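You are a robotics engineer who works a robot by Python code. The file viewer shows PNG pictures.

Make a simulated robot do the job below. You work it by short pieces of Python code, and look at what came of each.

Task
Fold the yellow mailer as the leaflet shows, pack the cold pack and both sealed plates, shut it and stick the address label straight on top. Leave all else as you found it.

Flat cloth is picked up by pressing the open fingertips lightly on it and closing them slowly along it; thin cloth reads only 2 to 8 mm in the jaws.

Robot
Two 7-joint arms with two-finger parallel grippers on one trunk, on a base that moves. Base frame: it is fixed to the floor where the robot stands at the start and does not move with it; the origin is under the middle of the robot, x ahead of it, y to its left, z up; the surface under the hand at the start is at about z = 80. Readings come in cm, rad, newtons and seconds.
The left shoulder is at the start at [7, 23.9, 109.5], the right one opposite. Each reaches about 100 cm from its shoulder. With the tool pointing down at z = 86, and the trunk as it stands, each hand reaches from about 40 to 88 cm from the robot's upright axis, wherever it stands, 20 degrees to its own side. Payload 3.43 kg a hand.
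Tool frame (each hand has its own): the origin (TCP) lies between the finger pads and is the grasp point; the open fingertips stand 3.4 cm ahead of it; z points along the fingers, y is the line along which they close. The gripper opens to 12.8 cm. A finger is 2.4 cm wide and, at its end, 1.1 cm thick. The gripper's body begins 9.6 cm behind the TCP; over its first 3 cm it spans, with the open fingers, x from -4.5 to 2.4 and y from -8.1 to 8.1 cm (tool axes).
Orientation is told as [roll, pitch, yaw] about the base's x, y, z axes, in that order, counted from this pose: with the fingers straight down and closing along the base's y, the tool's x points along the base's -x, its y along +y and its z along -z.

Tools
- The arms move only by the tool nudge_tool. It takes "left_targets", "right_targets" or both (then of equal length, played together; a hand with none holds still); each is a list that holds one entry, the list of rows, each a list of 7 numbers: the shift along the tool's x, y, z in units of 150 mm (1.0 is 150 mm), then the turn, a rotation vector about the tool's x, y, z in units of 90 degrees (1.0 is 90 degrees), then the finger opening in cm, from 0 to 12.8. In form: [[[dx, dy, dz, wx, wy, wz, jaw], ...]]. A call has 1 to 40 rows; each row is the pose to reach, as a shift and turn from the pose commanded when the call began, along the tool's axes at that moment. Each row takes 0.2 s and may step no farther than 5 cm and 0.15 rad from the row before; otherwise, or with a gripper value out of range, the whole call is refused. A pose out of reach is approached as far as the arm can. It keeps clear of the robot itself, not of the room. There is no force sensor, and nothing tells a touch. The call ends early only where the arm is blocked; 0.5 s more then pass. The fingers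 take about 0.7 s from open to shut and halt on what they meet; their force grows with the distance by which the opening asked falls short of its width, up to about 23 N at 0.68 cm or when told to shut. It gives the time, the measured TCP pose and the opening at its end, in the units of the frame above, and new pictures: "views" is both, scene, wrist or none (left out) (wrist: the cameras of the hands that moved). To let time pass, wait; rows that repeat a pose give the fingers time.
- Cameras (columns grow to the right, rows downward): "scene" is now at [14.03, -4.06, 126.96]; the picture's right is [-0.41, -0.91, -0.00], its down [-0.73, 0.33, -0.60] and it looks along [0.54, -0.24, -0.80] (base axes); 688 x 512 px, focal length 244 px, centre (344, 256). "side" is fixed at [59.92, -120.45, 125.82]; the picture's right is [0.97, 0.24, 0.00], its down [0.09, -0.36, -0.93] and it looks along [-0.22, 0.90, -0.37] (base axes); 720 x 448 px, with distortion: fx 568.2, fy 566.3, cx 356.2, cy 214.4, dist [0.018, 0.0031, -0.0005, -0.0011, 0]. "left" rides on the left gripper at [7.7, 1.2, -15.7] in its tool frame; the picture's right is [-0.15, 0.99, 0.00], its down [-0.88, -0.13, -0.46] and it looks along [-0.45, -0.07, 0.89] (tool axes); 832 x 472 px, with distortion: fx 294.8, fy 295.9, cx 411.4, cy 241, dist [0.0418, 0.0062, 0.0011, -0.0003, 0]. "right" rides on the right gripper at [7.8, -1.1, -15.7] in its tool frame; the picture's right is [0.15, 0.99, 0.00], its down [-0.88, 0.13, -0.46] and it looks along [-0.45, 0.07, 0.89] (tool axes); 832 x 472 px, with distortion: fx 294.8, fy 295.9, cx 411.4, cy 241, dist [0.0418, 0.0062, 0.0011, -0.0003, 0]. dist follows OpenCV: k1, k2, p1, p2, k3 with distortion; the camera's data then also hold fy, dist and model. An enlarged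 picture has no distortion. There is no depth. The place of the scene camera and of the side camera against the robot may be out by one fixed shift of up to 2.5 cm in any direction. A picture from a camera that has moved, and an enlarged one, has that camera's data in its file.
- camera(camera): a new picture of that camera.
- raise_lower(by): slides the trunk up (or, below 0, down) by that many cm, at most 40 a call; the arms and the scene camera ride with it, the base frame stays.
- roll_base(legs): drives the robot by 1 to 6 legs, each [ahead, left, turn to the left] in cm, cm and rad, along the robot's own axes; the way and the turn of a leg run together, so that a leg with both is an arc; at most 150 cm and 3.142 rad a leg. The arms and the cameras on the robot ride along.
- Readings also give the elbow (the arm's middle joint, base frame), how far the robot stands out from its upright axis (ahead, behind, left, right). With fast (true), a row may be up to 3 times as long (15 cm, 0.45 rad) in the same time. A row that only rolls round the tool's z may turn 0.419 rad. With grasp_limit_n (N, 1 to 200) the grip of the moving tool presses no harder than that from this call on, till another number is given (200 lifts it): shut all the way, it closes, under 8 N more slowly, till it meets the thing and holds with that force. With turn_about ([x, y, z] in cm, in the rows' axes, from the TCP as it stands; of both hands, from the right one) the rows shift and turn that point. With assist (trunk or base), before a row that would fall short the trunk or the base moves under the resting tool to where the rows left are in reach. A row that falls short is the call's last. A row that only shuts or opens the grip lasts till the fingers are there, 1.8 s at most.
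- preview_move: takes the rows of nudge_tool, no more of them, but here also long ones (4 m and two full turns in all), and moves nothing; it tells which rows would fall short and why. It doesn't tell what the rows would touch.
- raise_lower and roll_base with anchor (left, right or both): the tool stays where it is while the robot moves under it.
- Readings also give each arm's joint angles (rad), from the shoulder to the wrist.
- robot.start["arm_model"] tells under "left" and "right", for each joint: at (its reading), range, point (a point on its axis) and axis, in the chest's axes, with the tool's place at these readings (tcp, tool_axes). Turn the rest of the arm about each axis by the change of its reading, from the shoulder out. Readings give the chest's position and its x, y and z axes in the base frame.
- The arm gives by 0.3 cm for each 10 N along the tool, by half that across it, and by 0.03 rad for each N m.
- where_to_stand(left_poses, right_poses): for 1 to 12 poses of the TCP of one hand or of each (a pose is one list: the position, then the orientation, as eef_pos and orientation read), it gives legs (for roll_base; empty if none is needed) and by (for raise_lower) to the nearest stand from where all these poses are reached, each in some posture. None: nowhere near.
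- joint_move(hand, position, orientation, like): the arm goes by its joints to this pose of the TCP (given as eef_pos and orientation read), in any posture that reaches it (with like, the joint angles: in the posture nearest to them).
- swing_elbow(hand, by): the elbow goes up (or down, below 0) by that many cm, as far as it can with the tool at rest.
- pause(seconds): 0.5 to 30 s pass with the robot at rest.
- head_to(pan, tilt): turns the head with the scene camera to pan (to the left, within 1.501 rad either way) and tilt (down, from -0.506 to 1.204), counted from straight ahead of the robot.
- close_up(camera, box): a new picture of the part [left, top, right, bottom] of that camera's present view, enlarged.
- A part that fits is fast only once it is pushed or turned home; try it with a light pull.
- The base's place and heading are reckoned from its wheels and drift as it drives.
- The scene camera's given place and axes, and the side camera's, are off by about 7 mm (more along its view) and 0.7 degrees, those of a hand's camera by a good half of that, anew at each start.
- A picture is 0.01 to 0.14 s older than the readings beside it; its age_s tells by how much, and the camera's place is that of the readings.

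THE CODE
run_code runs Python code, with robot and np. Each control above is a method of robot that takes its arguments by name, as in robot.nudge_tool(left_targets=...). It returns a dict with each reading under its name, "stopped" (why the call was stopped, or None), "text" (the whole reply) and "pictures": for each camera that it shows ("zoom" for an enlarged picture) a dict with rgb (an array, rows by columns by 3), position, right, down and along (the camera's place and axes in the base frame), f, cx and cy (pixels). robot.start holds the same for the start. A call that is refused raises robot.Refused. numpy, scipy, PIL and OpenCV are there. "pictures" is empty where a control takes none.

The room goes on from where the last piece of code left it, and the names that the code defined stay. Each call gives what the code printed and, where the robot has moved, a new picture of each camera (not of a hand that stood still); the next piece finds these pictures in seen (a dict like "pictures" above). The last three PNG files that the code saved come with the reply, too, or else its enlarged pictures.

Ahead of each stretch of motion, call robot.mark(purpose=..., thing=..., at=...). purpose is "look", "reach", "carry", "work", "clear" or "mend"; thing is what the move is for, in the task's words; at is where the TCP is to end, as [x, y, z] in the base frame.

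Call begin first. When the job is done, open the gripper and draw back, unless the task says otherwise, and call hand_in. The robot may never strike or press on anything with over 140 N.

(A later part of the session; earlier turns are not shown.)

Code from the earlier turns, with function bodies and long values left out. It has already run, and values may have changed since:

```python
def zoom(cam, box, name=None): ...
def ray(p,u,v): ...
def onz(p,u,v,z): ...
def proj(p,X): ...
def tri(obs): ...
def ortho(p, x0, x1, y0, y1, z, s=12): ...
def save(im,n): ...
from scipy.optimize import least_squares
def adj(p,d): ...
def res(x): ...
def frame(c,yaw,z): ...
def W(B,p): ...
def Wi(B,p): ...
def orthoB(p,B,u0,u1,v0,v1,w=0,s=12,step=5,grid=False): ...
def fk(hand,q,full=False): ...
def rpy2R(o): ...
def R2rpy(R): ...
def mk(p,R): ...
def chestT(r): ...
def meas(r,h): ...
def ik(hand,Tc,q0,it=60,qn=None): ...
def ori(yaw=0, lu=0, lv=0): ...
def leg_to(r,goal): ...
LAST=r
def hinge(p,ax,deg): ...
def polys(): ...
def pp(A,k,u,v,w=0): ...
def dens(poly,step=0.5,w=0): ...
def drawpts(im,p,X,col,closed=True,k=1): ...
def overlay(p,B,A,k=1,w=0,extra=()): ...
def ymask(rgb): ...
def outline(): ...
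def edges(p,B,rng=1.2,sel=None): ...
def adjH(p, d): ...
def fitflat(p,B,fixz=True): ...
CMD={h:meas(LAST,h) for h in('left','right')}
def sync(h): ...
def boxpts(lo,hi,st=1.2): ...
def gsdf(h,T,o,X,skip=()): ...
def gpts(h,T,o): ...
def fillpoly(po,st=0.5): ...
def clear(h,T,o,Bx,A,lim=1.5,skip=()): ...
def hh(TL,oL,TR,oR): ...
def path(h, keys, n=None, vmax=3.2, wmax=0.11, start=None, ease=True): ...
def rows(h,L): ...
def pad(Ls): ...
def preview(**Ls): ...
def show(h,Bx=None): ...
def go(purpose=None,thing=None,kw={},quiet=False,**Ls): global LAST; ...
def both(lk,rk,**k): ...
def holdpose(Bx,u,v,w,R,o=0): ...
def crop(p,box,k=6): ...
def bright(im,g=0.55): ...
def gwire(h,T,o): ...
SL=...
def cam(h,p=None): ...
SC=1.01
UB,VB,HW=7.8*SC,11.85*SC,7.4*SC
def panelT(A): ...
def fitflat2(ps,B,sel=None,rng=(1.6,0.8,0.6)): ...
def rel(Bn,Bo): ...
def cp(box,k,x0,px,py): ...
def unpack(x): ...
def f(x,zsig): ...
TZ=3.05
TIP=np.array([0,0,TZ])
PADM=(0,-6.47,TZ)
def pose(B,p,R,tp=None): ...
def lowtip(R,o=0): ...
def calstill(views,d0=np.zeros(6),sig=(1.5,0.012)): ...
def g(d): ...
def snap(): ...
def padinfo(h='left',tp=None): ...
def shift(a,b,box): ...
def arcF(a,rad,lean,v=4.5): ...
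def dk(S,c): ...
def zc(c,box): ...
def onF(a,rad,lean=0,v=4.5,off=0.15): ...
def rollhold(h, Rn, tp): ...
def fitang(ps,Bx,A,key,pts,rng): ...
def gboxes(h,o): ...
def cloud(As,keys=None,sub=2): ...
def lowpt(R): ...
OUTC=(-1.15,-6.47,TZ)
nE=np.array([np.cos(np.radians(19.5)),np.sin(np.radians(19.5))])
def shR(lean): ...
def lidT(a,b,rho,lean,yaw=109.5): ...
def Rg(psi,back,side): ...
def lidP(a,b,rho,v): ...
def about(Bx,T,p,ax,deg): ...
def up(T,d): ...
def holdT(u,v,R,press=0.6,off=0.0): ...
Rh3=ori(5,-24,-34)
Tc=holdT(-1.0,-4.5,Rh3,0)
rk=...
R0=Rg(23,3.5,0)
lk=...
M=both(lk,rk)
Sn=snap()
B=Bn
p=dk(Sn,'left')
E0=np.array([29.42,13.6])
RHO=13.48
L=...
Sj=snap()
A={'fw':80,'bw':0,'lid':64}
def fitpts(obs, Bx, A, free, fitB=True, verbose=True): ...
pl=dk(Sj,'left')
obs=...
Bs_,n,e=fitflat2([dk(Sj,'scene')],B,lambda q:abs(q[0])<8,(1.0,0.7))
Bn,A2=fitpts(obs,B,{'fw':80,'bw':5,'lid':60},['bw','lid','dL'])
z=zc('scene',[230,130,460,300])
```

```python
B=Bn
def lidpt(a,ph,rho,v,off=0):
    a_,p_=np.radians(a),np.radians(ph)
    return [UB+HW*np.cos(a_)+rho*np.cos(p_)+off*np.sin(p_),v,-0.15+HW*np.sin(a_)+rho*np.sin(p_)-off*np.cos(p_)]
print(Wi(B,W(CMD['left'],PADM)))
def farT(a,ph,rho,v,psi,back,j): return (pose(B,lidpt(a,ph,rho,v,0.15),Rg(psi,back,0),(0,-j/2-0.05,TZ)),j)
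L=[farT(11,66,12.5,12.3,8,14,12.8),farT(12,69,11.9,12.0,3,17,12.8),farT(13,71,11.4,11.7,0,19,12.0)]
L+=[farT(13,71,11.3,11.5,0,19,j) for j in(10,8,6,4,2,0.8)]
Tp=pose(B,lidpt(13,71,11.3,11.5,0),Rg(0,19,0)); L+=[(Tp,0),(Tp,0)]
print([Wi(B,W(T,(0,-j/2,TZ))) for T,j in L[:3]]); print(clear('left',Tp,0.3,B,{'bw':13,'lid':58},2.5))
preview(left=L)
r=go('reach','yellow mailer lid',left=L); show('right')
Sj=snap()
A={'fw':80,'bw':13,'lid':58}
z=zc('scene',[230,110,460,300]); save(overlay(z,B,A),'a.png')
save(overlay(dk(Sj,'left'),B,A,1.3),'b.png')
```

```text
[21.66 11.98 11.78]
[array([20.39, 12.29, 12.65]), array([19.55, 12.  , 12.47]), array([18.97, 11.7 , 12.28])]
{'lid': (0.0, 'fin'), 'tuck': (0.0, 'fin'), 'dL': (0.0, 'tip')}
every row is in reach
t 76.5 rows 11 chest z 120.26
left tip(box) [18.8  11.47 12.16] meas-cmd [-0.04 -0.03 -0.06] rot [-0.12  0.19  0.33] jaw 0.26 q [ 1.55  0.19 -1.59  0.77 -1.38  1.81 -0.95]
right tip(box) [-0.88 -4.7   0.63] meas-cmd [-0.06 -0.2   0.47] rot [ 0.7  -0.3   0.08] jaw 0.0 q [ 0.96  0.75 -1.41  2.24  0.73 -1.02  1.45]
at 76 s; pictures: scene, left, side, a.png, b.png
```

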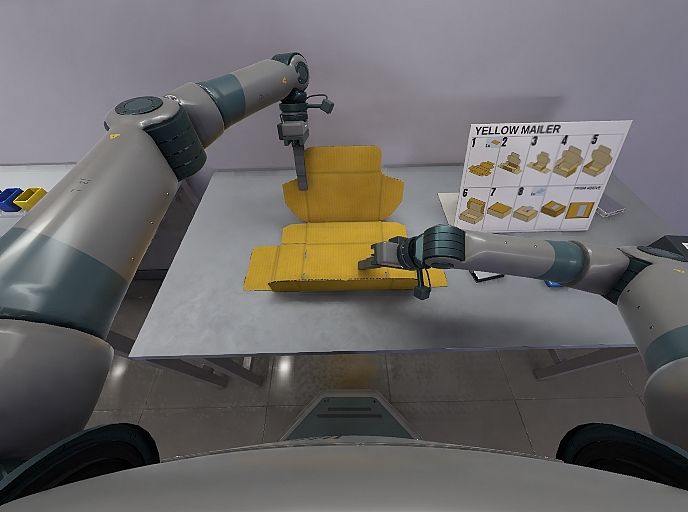

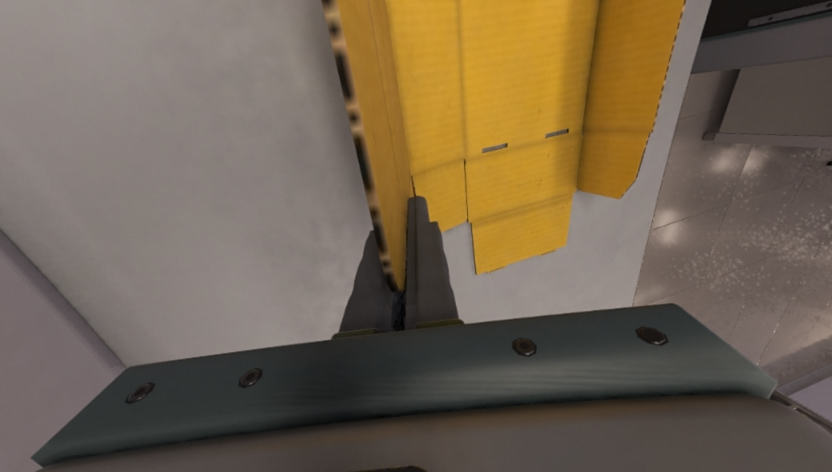

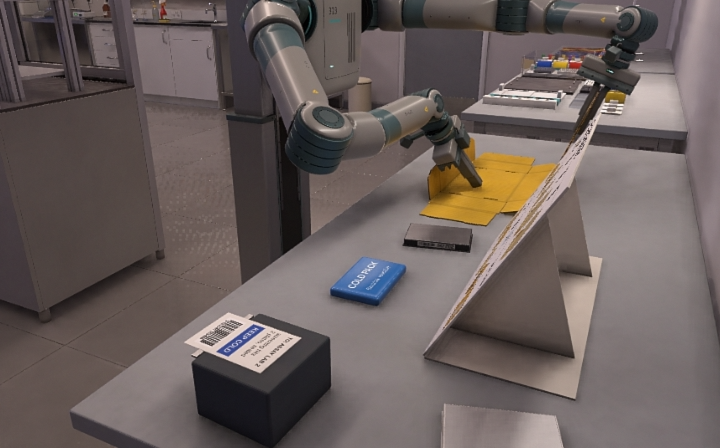

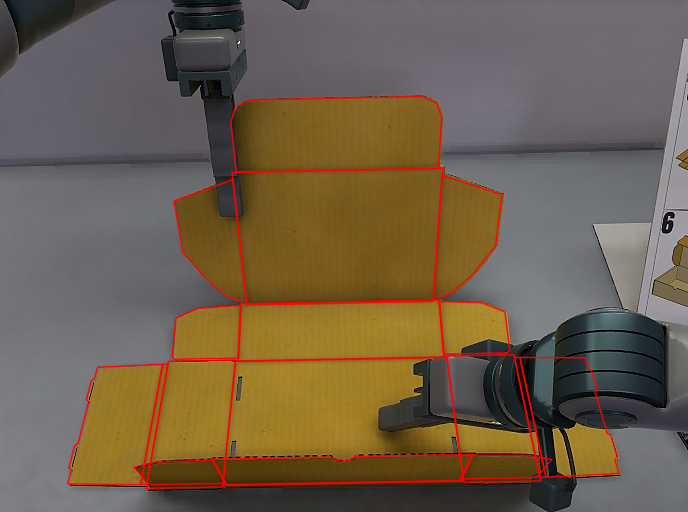

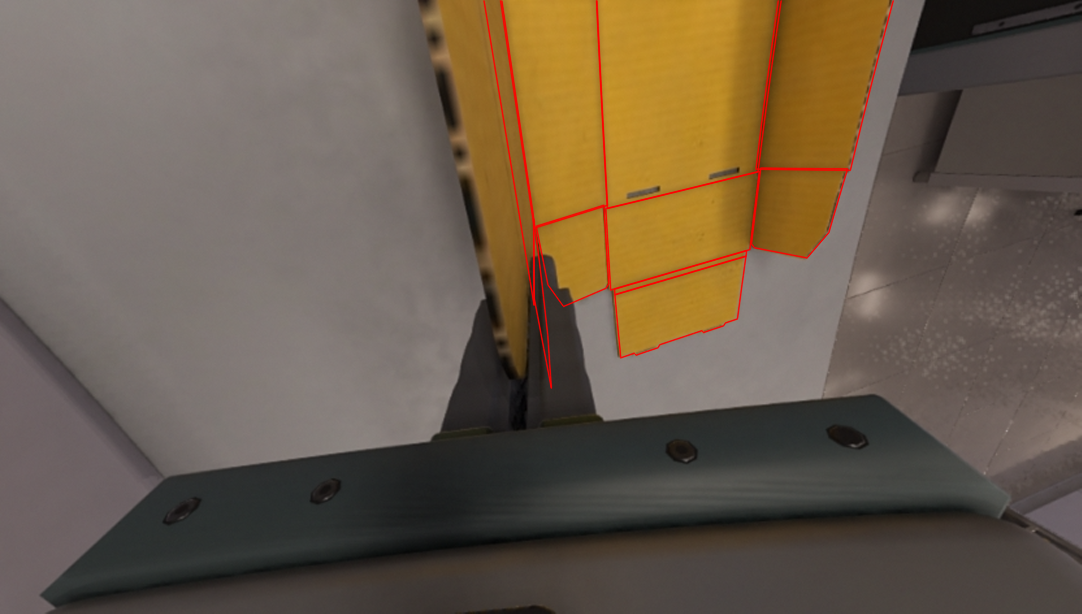

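```python
def lidT(a,ph,j=0): return (pose(B,lidpt(a,ph,11.3,11.5,0),Rg(0,90-ph,0)),j)
phi=lambda a: np.interp(a,[13,60,115,140],[71,80,98,104])
L=[lidT(a,phi(a)) for a in(18,27,38,50,62,74,86,97,107,115)]
Lx=[lidT(a,phi(a)) for a in(122,130,139)]
TRm=meas(LAST,'right')
print([hh(T,0.3,TRm,0)[0] for T,j in L+Lx]); print(clear('right',TRm,0,B,{'fw':80,'bw':139,'lid':-35},2))
preview(left=L+Lx)
r=go('work','yellow mailer back wall',left=L); show('right')
Sj=snap()
A={'fw':80,'bw':115,'lid':-17}
z=zc('side',[400,20,600,230]); save(overlay(z,B,A),'a.png')
save(overlay(dk(Sj,'left'),B,A,1.3),'b.png')
```

```text
[25.1, 24.89, 23.98, 22.91, 21.74, 20.41, 19.16, 18.13, 17.34, 16.84, 16.53, 15.85, 15.21]
{'base': (-0.16, 'tip'), 'lid': (1.5, 'body'), 'dR': (1.19, 'body')}
every row is in reach
t 78.9 rows 10 chest z 119.88
left tip(box) [ 3.29 11.98 17.99] meas-cmd [0.15 0.48 0.17] rot [ 0.23 -0.99  0.38] jaw 0.26 q [ 1.7   0.61 -1.59  2.05 -1.61  1.55 -0.11]
right tip(box) [-1.01 -4.59  0.55] meas-cmd [-0.19 -0.09  0.39] rot [0.57 0.17 0.18] jaw 0.0 q [ 0.98  0.75 -1.42  2.25  0.74 -1.02  1.45]
at 79 s; pictures: scene, left, side, a.png, b.png
```

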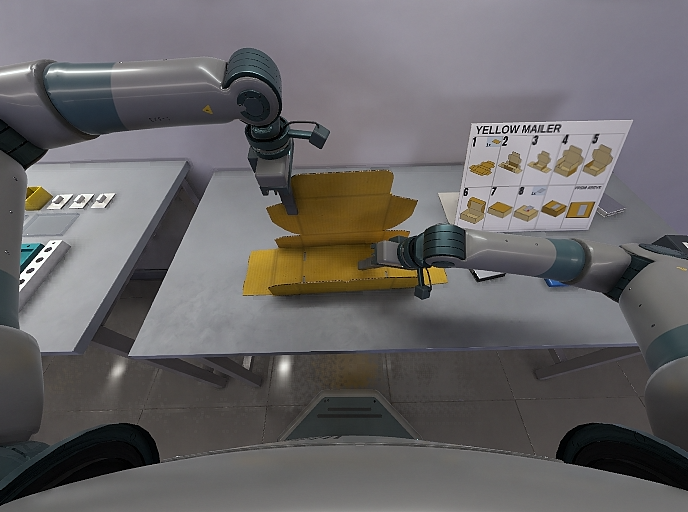

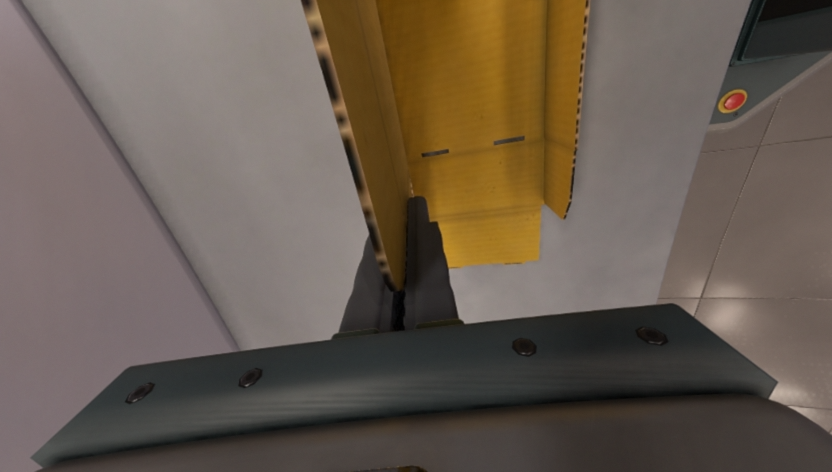

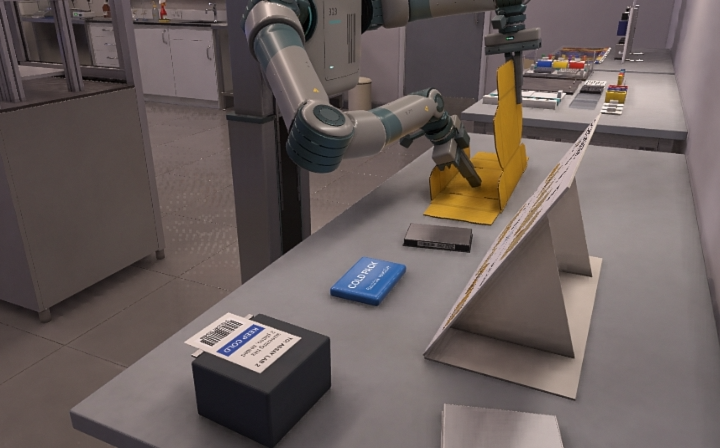

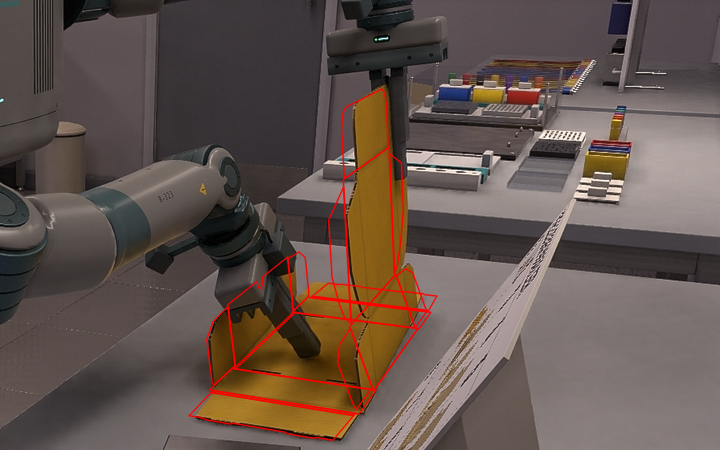

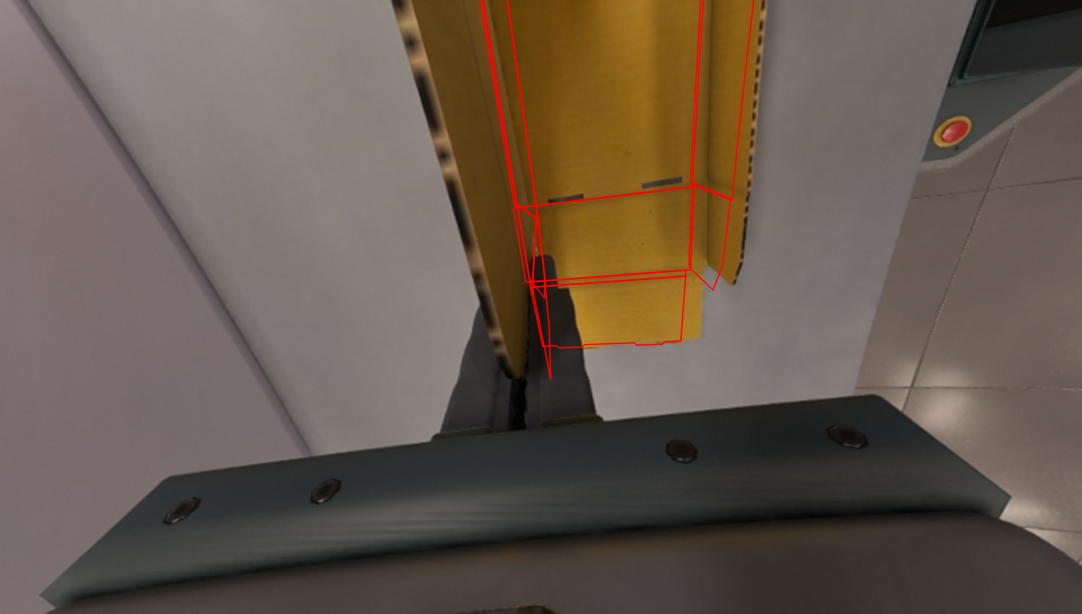

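```python
zs1=zc('scene',[235,160,460,310]); save(zs1['rgb'],'a.png')
zd1=zc('side',[405,110,555,235]); save(zd1['rgb'],'b.png')
```

```text
at 79 s; pictures: a.png, b.png
```

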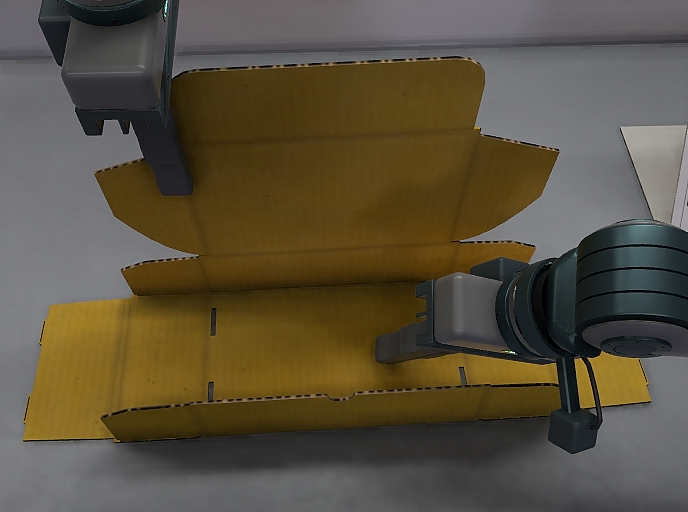

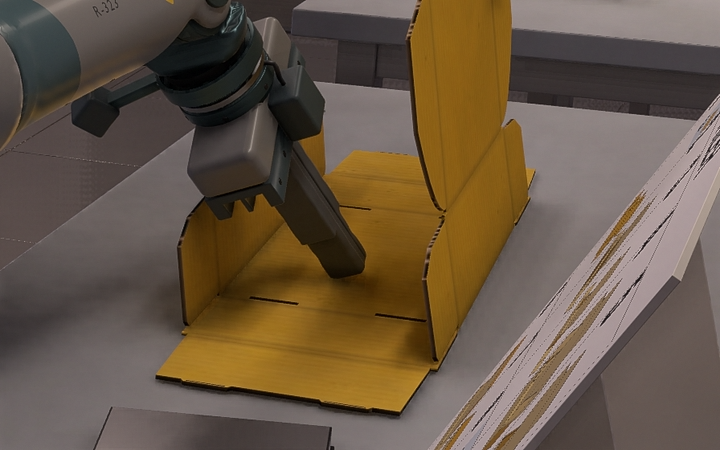

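```python
pl=dk(Sj,'left')
obs=[(pl,'base',SL['LBb'],(422,155)),(pl,'base',SL['LBf'],(449,151)),(pl,'base',SL['LFb'],(494,142)),(pl,'base',SL['LFf'],(524,138)),(pl,'iL',(-7.3,27.25),(540,261)),
(zs1,'iL',(7.3,27.25),(50,305)),(zs1,'iL',(-7.3,27.25),(24,439)),(zs1,'iR',(-7.3,-27.25),(651,401)),(zs1,'base',SL['LBb'],(213,308)),(zs1,'base',SL['LBf'],(212,336)),
(zs1,'dL',(27.65,17.3),(96,174)),(zs1,'dR',(27.65,-17.3),(559,151)),(zs1,'eBL',(13.45,19),(122,270)),(zs1,'eBR',(13.45,-19),(535,247)),(zs1,'eFL',(-13.45,19),(103,417)),
(zd1,'iR',(-7.3,-27.25),(156,376)),(zd1,'iR',(7.3,-27.25),(400,412)),(zd1,'base',SL['RFf'],(250,297)),(zd1,'base',SL['RFb'],(298,303)),(zd1,'base',SL['RBf'],(376,315)),(zd1,'eFR',(-13.45,-19),(183,243)),(zd1,'eBR',(13.45,-19),(423,278)),(zd1,'dR',(27.65,-17.3),(408,38))]
Bn,A2=fitpts(obs,B,A,['fw','bw','lid'])
print(Wi(Bn@panelT(A2)['lid'],W(meas(LAST,'left'),TIP)), Wi(Bn@panelT(A2)['lid'],W(meas(LAST,'left'),[[1,0,TZ],[0,0,TZ-10]])))
```

```text
shift [-0.62  0.04  2.94] {'fw': 82.7, 'bw': 101.2, 'lid': -1.4} res cm [0.06 0.14 0.02 0.18 0.3  0.17 0.29 0.03 0.04 0.1  0.21 0.17 0.2  0.06 0.24 0.12 0.16 0.08 0.11 0.07 0.35 0.14 0.11]
[26.32 11.72 -0.12] [[26.33 10.72 -0.07]
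 [36.32 11.75 -0.26]]
at 79 s; pictures: none, as the robot has not moved
```

```python
Bg=B.copy()   # frame the left hand is aligned with
def chainT(a,hu,rad=18.55,v=11.7): 
    return (pose(Bg,[hu+rad*np.cos(np.radians(a)),v,-0.15+rad*np.sin(np.radians(a))],Rg(0,90-a,0)),0)
print(Wi(Bg,W(CMD['left'],TIP)),Wi(Bg,W(chainT(99,6.2)[0],TIP)))
B=Bn
rk=[(pose(B,[-1,-6.5,4.0],Rh3),0),(pose(B,[-3,-14,9.5],ori(5,-20,-34)),0),(pose(B,[-6,-23,10],ori(5,-15,-30)),0)]
Rr=path('right',rk)
for du in(0,4,7):
    L=[chainT(a,np.interp(a,[99,143],[6.3,6.3+du])) for a in [99,99,99,100,102,105,109,114,120,126,132,137,141,143]]
    print(du); preview(left=L,right=Rr)
    q,e,a=ik('left',np.linalg.inv(chestT(LAST))@L[-1][0],LAST['left_joint angles']); print(q,e,fk('left',q,True)[1][[3,5]])
print(len(Rr),[clear('right',T,0,B,{'fw':83,'bw':a},1.5) for (T,j),a in zip(Rr+[Rr[-1]]*9,[100,100,100,100,102,105,109,114,120,126,132,137,141,143])])
```

```text
[ 3.15 11.5  17.81] [ 3.3  11.7  18.17]
0
left hand would fall short: row 10, 11, 12, 13, 14 (row 10: joint 4 at its end (1 is at the shoulder); short by 2.3 cm and 0.105 rad; the last pose is in reach with the trunk moved by 15.0 cm; with assist the robot looks for a place from which the rows are in reach)
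[ 1.84 -0.02 -2.51  2.49 -2.6   1.93  1.38] 9.58453916329757 [[ 48.56  21.44   8.83]
 [ 29.27   8.38 -15.69]]
4
left hand would fall short: row 10, 11, 12, 13, 14 (row 10: joint 4 at its end (1 is at the shoulder); short by 0.9 cm and 0.052 rad; the last pose is in reach with the trunk moved by 10.0 cm; with assist the robot looks for a place from which the rows are in reach)
[ 1.79  0.19 -2.41  2.49 -2.68  1.86  1.07] 6.619127769209639 [[ 48.57  30.17   7.02]
 [ 31.37  10.28 -14.26]]
7
left hand would fall short: row 11, 12, 13, 14 (row 11: joint 4 at its end (1 is at the shoulder); short by 1.4 cm and 0.087 rad; the last pose is in reach with the trunk moved by 10.0 cm; with assist the robot looks for a place from which the rows are in reach)
[ 1.74  0.32 -2.3   2.49 -2.72  1.81  0.87] 4.033041773227857 [[ 47.77  35.48   4.8 ]
 [ 32.46  11.37 -13.31]]
9 [{'base': (0.95, 'tip')}, {}, {}, {}, {}, {}, {}, {}, {}, {}, {}, {}, {}, {}]
at 79 s; pictures: scene, side
```

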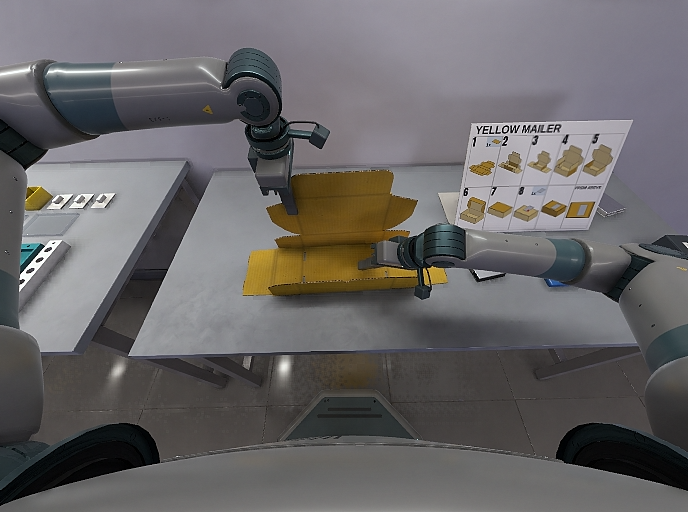

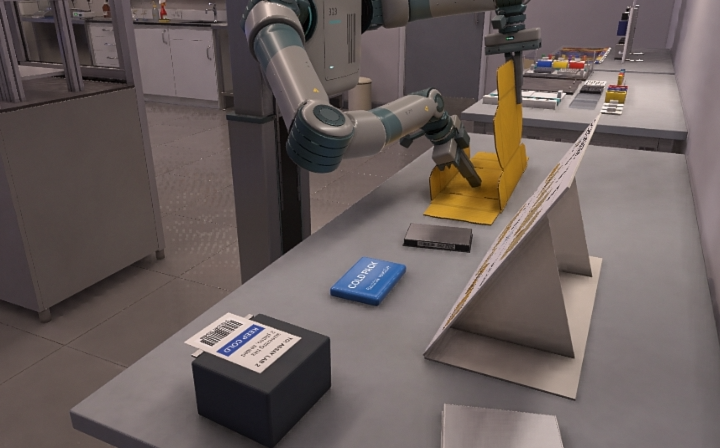

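```python
r=go('clear','yellow mailer base',right=Rr,left=path('left',[chainT(99,6.2,18.45)],n=3))
robot.mark(purpose='work',thing='yellow mailer back wall',at=[round(float(x),1) for x in CMD['left'][:3,3]])
LAST=robot.raise_lower(by=16,anchor='both'); print(LAST['stopped'],LAST['chest position']); show('left');show('right')
for du in(0,2,4):
    L=[chainT(a,np.interp(a,[99,143],[6.2,6.2+du]),18.5) for a in [102,107,113,120,126,132,137,141,143]]
    print(du); preview(left=L)
```

```text
t 82.0 rows 9 chest z 119.97
right tip(box) [ -6.08 -22.92   9.93] meas-cmd [-0.08  0.08 -0.07] rot [ 0.26  0.   -0.26] jaw 0.0 q [ 1.19  1.25 -1.35  2.33  1.46 -0.98  0.9 ]
left tip(box) [ 4.48 11.6  17.98] meas-cmd [-0.04  0.16 -0.09] rot [-0.2   0.65  0.27] jaw 0.27 q [ 1.7   0.61 -1.59  2.05 -1.59  1.55 -0.12]
None [7.59, 30.06, 135.85]
left tip(box) [ 4.56 11.58 17.95] meas-cmd [ 0.03  0.14 -0.12] rot [-0.2   0.65  0.38] jaw 0.27 q [ 1.46  0.6  -1.73  2.02 -1.91  1.39 -0.09]
right tip(box) [ -6.08 -23.02   9.71] meas-cmd [-0.08 -0.02 -0.29] rot [ 0.26 -0.   -0.37] jaw 0.0 q [ 0.95  1.16 -1.52  2.14  1.18 -0.72  0.84]
0
left hand would fall short: row 7, 8, 9 (row 7: joint 3, 5 at its end (1 is at the shoulder); short by 0.7 cm and 0.035 rad; another posture of the arm reaches the last pose; with assist the robot looks for a place from which the rows are in reach)
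2
left hand would fall short: row 7, 8, 9 (row 7: joint 3, 5 at its end (1 is at the shoulder); short by 0.5 cm and 0.017 rad; another posture of the arm reaches the last pose; with assist the robot looks for a place from which the rows are in reach)
4
left hand would fall short: row 7, 8, 9 (row 7: joint 3, 5 at its end (1 is at the shoulder); short by 0.4 cm and 0.017 rad; another posture of the arm reaches the last pose; with assist the robot looks for a place from which the rows are in reach)
at 85 s; pictures: scene, right, side
```

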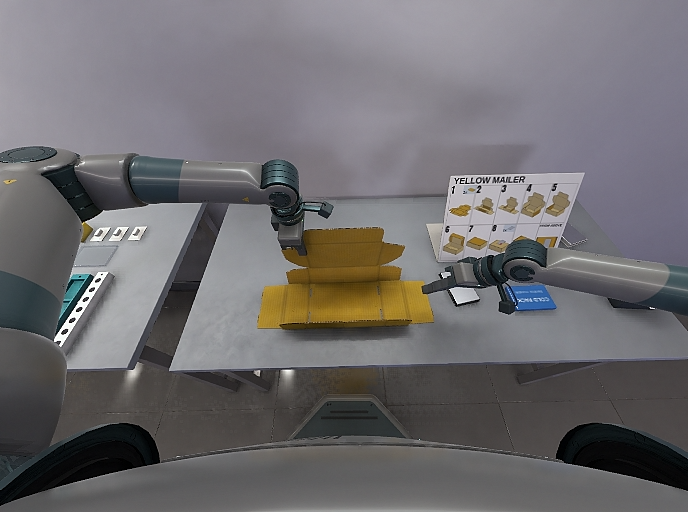

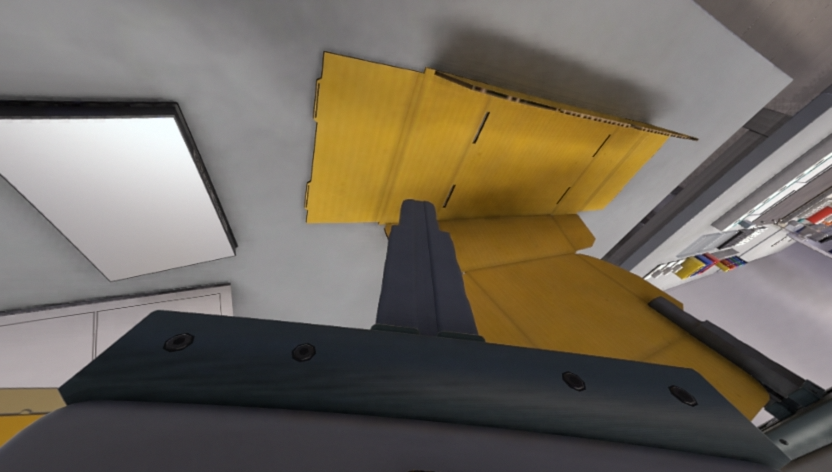

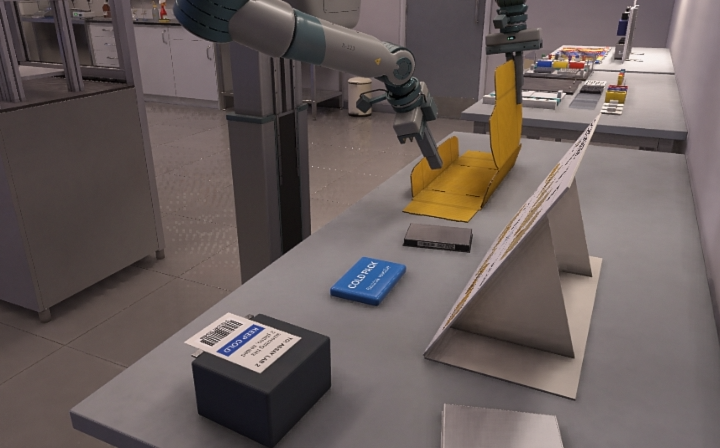

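```python
So=snap()
zs1=zc('scene',[245,200,450,345]); save(zs1['rgb'],'a.png')
zd1=zc('side',[395,110,545,235]); save(zd1['rgb'],'b.png')
for du in(7,10,13):
    L=[chainT(a,np.interp(a,[99,125],[6.2,6.2+du]),18.5) for a in [102,107,113,120,126,132,137,141,143]]
    print(du); preview(left=L)
q0=np.array(LAST['left_joint angles'])
for du in(-2,2,6):
  Tt=np.linalg.inv(chestT(LAST))@chainT(143,6.2+du,18.5)[0]
  q,e,a=ik('left',Tt,q0,150); print(du,q,round(e,2),fk('left',q,True)[1][[3,5]].ravel())
```

```text
7
left hand would fall short: row 8, 9 (row 8: joint 3, 5 at its end (1 is at the shoulder); short by 1.6 cm and 0.07 rad; another posture of the arm reaches the last pose; with assist the robot looks for a place from which the rows are in reach)
10
left hand would fall short: row 8, 9 (row 8: joint 3, 5 at its end (1 is at the shoulder); short by 1.4 cm and 0.07 rad; another posture of the arm reaches the last pose; with assist the robot looks for a place from which the rows are in reach)
13
left hand would fall short: row 8, 9 (row 8: joint 3, 5 at its end (1 is at the shoulder); short by 1.2 cm and 0.052 rad; another posture of the arm reaches the last pose; with assist the robot looks for a place from which the rows are in reach)
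-2 [ 1.35  0.03 -2.55  2.45 -2.84  1.99  1.22] 3.07 [ 47.86  23.7  -11.96  20.62   9.49 -26.1 ]
2 [ 1.42  0.1  -2.55  2.4  -2.84  1.92  1.15] 1.15 [ 48.51  26.58  -9.13  24.57  10.22 -26.54]
6 [ 1.48  0.15 -2.55  2.33 -2.84  1.78  1.09] 0.68 [ 48.82  28.64  -6.57  28.47  10.74 -26.8 ]
at 85 s; pictures: scene, side, a.png, b.png
```

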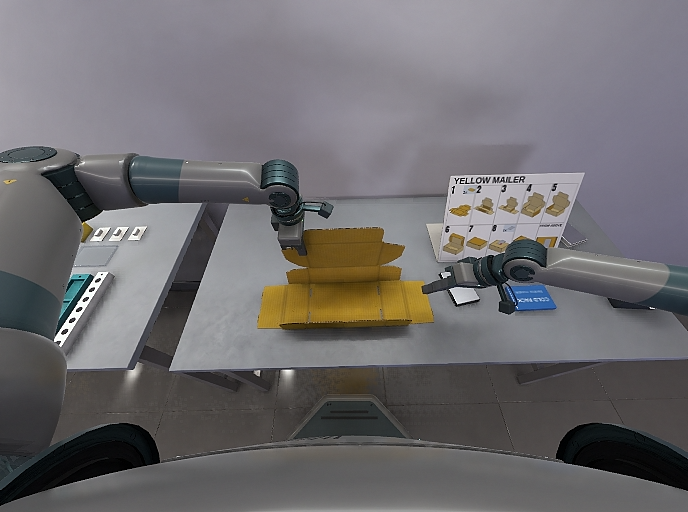

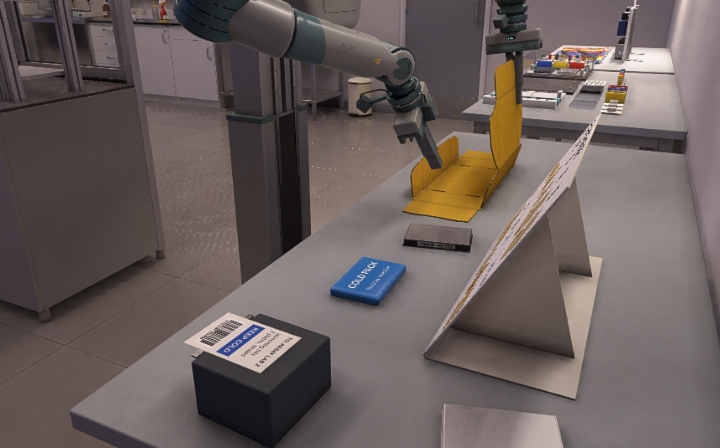

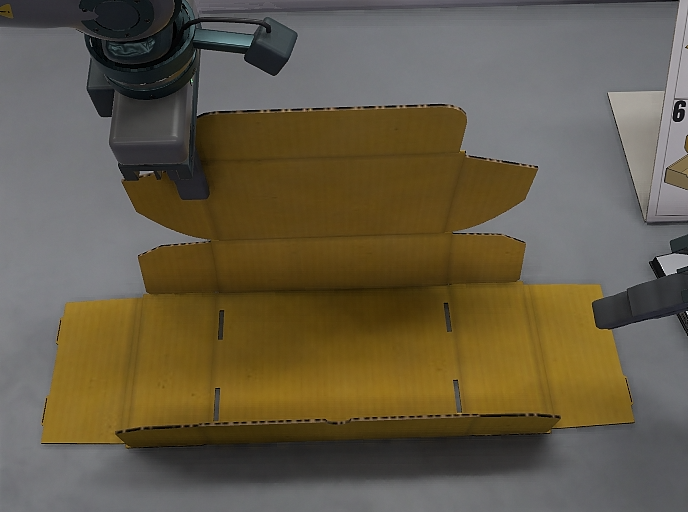

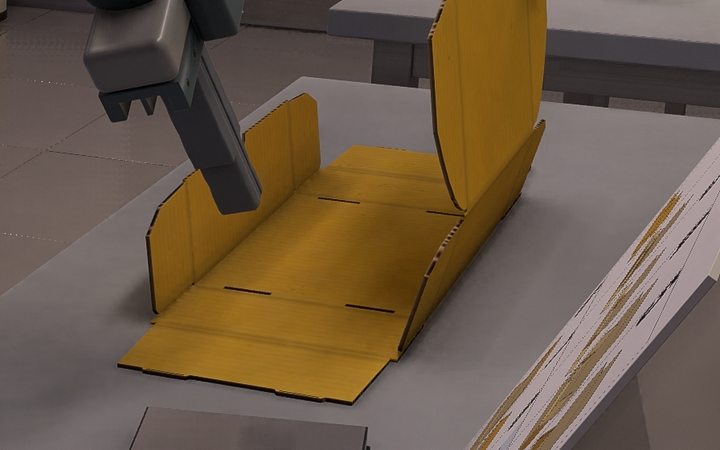

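```python
obs=[(zs1,'iL',(7.3,27.25),(66,303)),(zs1,'iL',(-7.3,27.25),(42,442)),(zs1,'iR',(-7.3,-27.25),(634,422)),(zs1,'iR',(7.3,-27.25),(600,284)),(zs1,'base',SL['LBb'],(221,310)),(zs1,'base',SL['LFf'],(217,421)),(zs1,'base',SL['RBb'],(447,303)),(zs1,'base',SL['RFf'],(459,412)),
(zs1,'dR',(27.65,-17.3),(538,168)),(zs1,'eBL',(13.45,19),(139,257)),(zs1,'eBR',(13.45,-19),(525,244)),(zs1,'eFL',(-13.45,19),(117,432)),(zs1,'eFR',(-13.45,-19),(560,417)),
(zd1,'iR',(-7.3,-27.25),(118,363)),(zd1,'iR',(7.3,-27.25),(352,400)),(zd1,'base',SL['RFf'],(224,288)),(zd1,'base',SL['RBb'],(393,311)),(zd1,'eFR',(-13.45,-19),(151,236)),(zd1,'eBR',(13.45,-19),(423,278)),(zd1,'dR',(27.65,-17.3),(429,38))]
Bn,A2=fitpts(obs,B@frame([-3,0],0,0),{'fw':82,'bw':72,'lid':27},['fw','bw','lid']); print(rel(Bn,Bg))
Cc=chestT(LAST)
for dz in(0,-5,-10,-16):
  for du in(0,5,10):
    q=np.array(LAST['left_joint angles']); best=0
    for a in range(105,150,3):
        q,e,an=ik('left',np.linalg.inv(up(Cc,dz))@chainT(a,6.2+du,18.5)[0],q,40)
        if e>0.1 or an>0.01: break
        best=a;qb=q
    print(dz,du,best,qb)
```

```text
shift [-1.02  0.12 -1.89] {'fw': 81.7, 'bw': 75.6, 'lid': 22.3} res cm [0.14 0.21 0.1  0.08 0.06 0.12 0.14 0.08 0.12 0.14 0.1  0.12 0.14 0.15 0.15 0.06 0.11 0.24 0.08 0.1 ]
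(array([-4.64, -0.05]), np.float64(1.0443726059095848))
0 0 129 [ 1.36  0.47 -2.16  2.46 -2.8   1.71  0.61]
0 5 129 [ 1.35  0.54 -2.04  2.35 -2.77  1.6   0.45]
0 10 132 [ 1.34  0.55 -2.03  2.25 -2.81  1.52  0.4 ]
-5 0 123 [ 1.5   0.54 -1.98  2.49 -2.48  1.63  0.5 ]
-5 5 135 [ 1.46  0.46 -2.18  2.46 -2.82  1.72  0.63]
-5 10 135 [ 1.43  0.53 -2.07  2.34 -2.8   1.6   0.46]
-10 0 120 [ 1.66  0.56 -1.91  2.49 -2.24  1.56  0.45]
-10 5 129 [ 1.59  0.54 -1.99  2.48 -2.5   1.63  0.49]
-10 10 141 [ 1.54  0.45 -2.2   2.44 -2.84  1.72  0.64]
-16 0 117 [ 1.83  0.58 -1.84  2.45 -1.98  1.48  0.35]
-16 5 126 [ 1.77  0.56 -1.9   2.48 -2.23  1.55  0.43]
-16 10 135 [ 1.68  0.54 -1.98  2.47 -2.51  1.62  0.47]
at 85 s; pictures: none, as the robot has not moved
```

```python
B=Bn@frame([5,0],0,0)
Rs=ori(5,-10,-28)
T=CMD['left'].copy(); T[:3,3]+=Bg[:3,0]*5.3
M=both([(T,0)],[(pose(B,[0,-23,5],Rs),0),(holdT(1.5,-23,Rs,-1.2),0)],vmax=1.6)
print([clear('right',T,0,B,{'fw':82,'bw':75,'lid':22},1.5) for T,j in M['right']][::2])
r=go('work','yellow mailer back wall',**M)
zs1=zc('scene',[245,190,450,335]); save(overlay(zs1,B,A2),'a.png')
zd1=zc('side',[405,110,555,235]); save(overlay(zd1,B,A2),'b.png')
```

```text
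[{}, {}, {}, {}, {'iR': (0.79, 'tip')}]
t 87.3 rows 9 chest z 135.88
left tip(box) [ 8.28 11.76 17.89] meas-cmd [-0.18  0.26 -0.19] rot [-0.17 -0.16  0.16] jaw 0.27 q [ 1.46  0.57 -1.71  1.86 -1.88  1.36 -0.22]
right tip(box) [  1.44 -23.1    1.36] meas-cmd [-0.06 -0.1  -0.15] rot [ 0.23 -0.23  0.01] jaw 0.0 q [ 0.95  0.94 -1.54  1.75  1.38 -0.71  0.61]
at 87 s; pictures: scene, right, left, side, a.png, b.png
```

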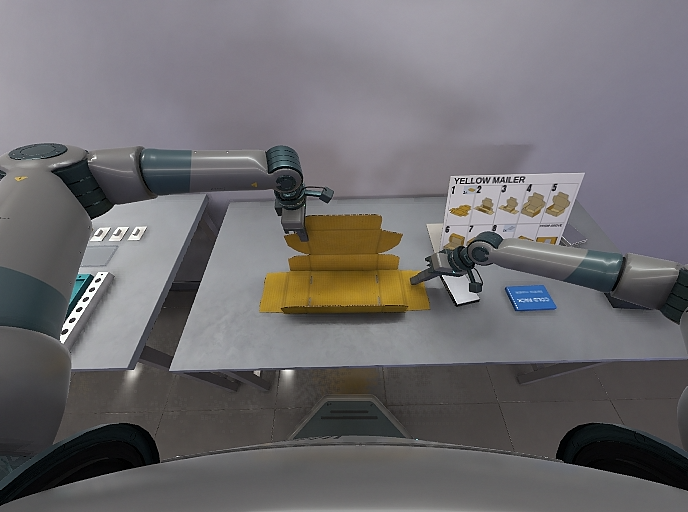

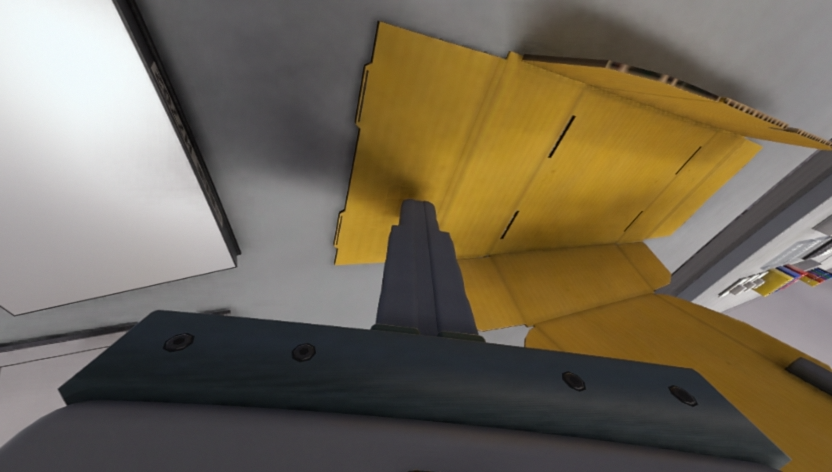

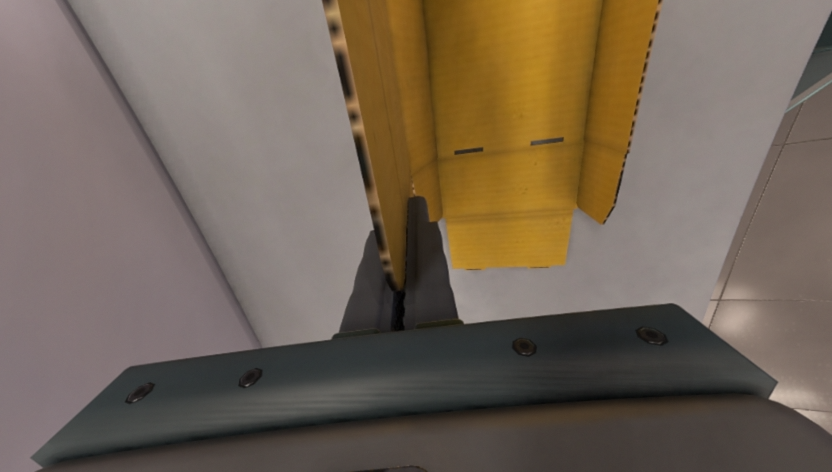

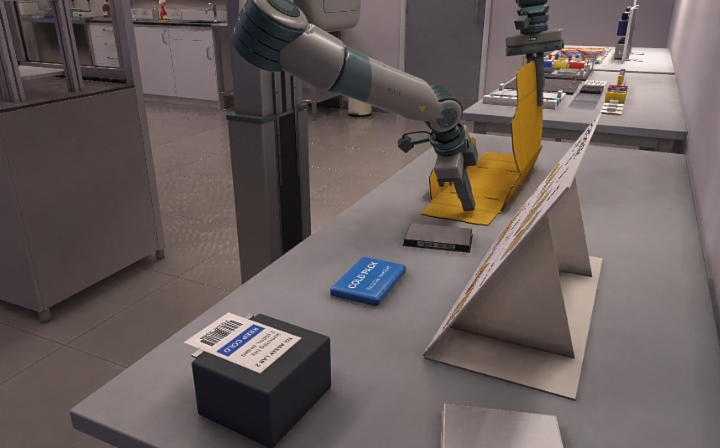

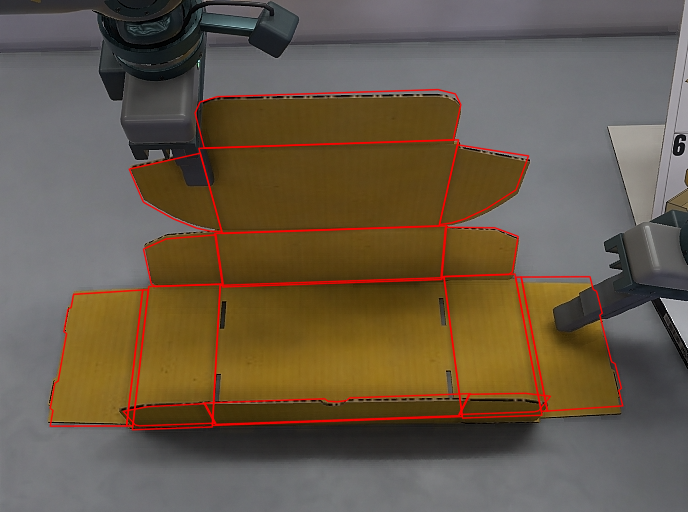

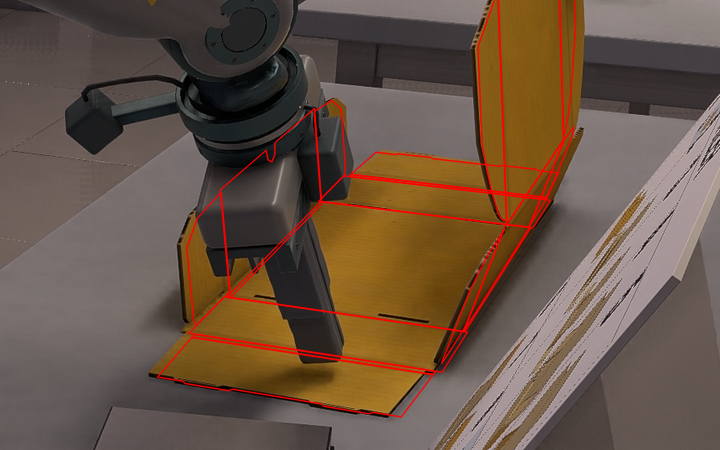

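```python
Sp=snap(); pl=dk(Sp,'left'); pr=dk(Sp,'right')
obs=[(pr,'iR',(-7.3,-27.25),(379,21)),(pr,'iR',(7.3,-27.25),(335,265))]+[(pr,'base',SL[n],uv) for n,uv in[('RFf',(574,116)),('RFb',(550,157)),('RBf',(517,211)),('RBb',(502,238)),('LFf',(699,147)),('LBb',(625,231))]]
obs+=[(pl,'base',SL[n],uv) for n,uv in[('LBb',(455,153)),('LBf',(483,149)),('LFb',(531,143)),('LFf',(563,139))]]+[(pl,'iL',(7.3,27.25),(453,269)),(pl,'iL',(-7.3,27.25),(565,266))]
obs+=[(zs1,'dR',(27.65,-17.3),(529,161)),(zs1,'eBL',(13.45,19),(144,247)),(zs1,'eBR',(13.45,-19),(518,239)),(zd1,'dR',(27.65,-17.3),(473,37)),(zd1,'eBR',(13.45,-19),(463,283)),(zd1,'eFR',(-13.45,-19),(182,243))]
B,A2=fitpts(obs,B,A2,['fw','bw','lid']); print(rel(B,Bg))
Tl=meas(LAST,'left'); q=Wi(B@panelT(A2)['lid'],W(Tl,TIP)); print('pinch on lid',q, 'tool axes in box',(B[:3,:3].T@Tl[:3,:3]).T)
```

```text
shift [-0.1   0.4  -1.05] {'fw': 81.5, 'bw': 76.1, 'lid': 21.5} res cm [0.06 0.02 0.14 0.17 0.1  0.14 0.28 0.45 0.08 0.08 0.08 0.05 0.1  0.22 0.31 0.32 0.22 0.47 0.16 0.08]
(array([0.25, 0.44]), np.float64(-0.006508861089616495))
pinch on lid [26.24 11.51 -0.09] tool axes in box [[ 0.   -1.    0.  ]
 [-0.99 -0.   -0.16]
 [ 0.16 -0.   -0.99]]
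at 87 s; pictures: none, as the robot has not moved
```

```python
def carry(h,Bx,A0,key):
    # returns f(A) -> commanded pose that keeps the present grip on panel key
    Tm=meas(LAST,h); G=np.linalg.inv(Bx@panelT(A0)[key])@Tm; off=CMD[h][:3,3]-Tm[:3,3]; dR=CMD[h][:3,:3]@Tm[:3,:3].T
    def f(A,Bq=None):
        T=(Bx if Bq is None else Bq)@panelT(A)[key]@G; T[:3,3]+=off; T[:3,:3]=dR@T[:3,:3]; return T
    return f
fl=carry('left',B,A2,'lid')
Rr=path('right',[(holdT(1.5,-23,Rs,0.55,-0.15),0)],n=2)
L=[(CMD['left'],0)]*3+[(up(fl({'bw':a,'lid':b}),0.1),0) for a,b in[(80,18),(88,12),(97,6),(106,1.5),(113,0.5),(120,0),(126,0),(130,0),(133,0),(135,0)]]
preview(left=L,right=Rr)
```

```text
every row is in reach
at 87 s; pictures: scene, side
```

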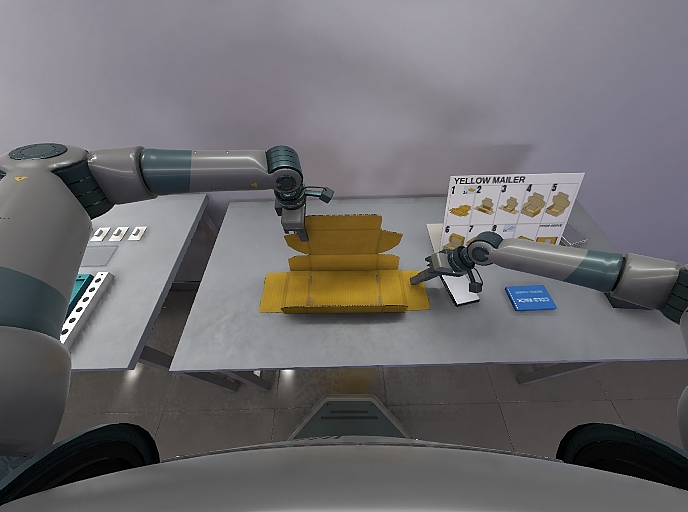

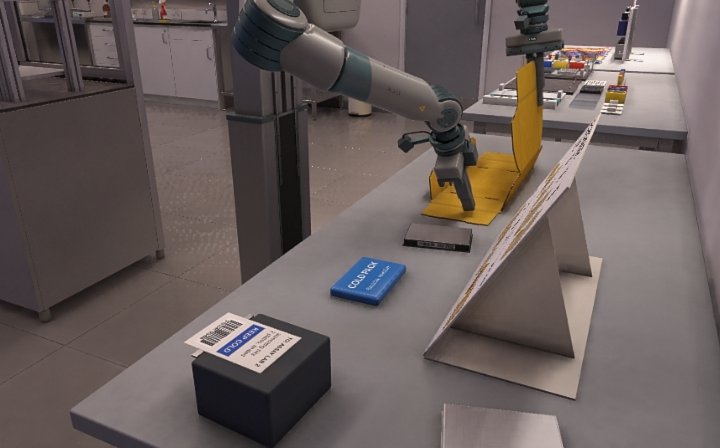

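```python
r=go('work','yellow mailer back wall',left=L,right=Rr)
A={'fw':82,'bw':135,'lid':0}
zs1=zc('scene',[245,190,450,335]); save(overlay(zs1,B,A),'a.png')
zd1=zc('side',[385,80,555,235]); save(overlay(zd1,B,A),'b.png')
```

```text
t 90.6 rows 13 chest z 136.5
left tip(box) [-5.17 11.35 13.57] meas-cmd [-0.21  0.1   0.5 ] rot [ 0.06 -1.59  0.18] jaw 0.28 q [ 1.52  0.17 -2.57  2.43 -2.9   1.76  1.07]
right tip(box) [  1.65 -23.12   0.27] meas-cmd [ 0.15 -0.12  0.37] rot [ 0.06 -0.23 -0.06] jaw 0.0 q [ 0.92  0.92 -1.55  1.73  1.33 -0.68  0.65]
at 91 s; pictures: scene, right, left, side, a.png, b.png
```

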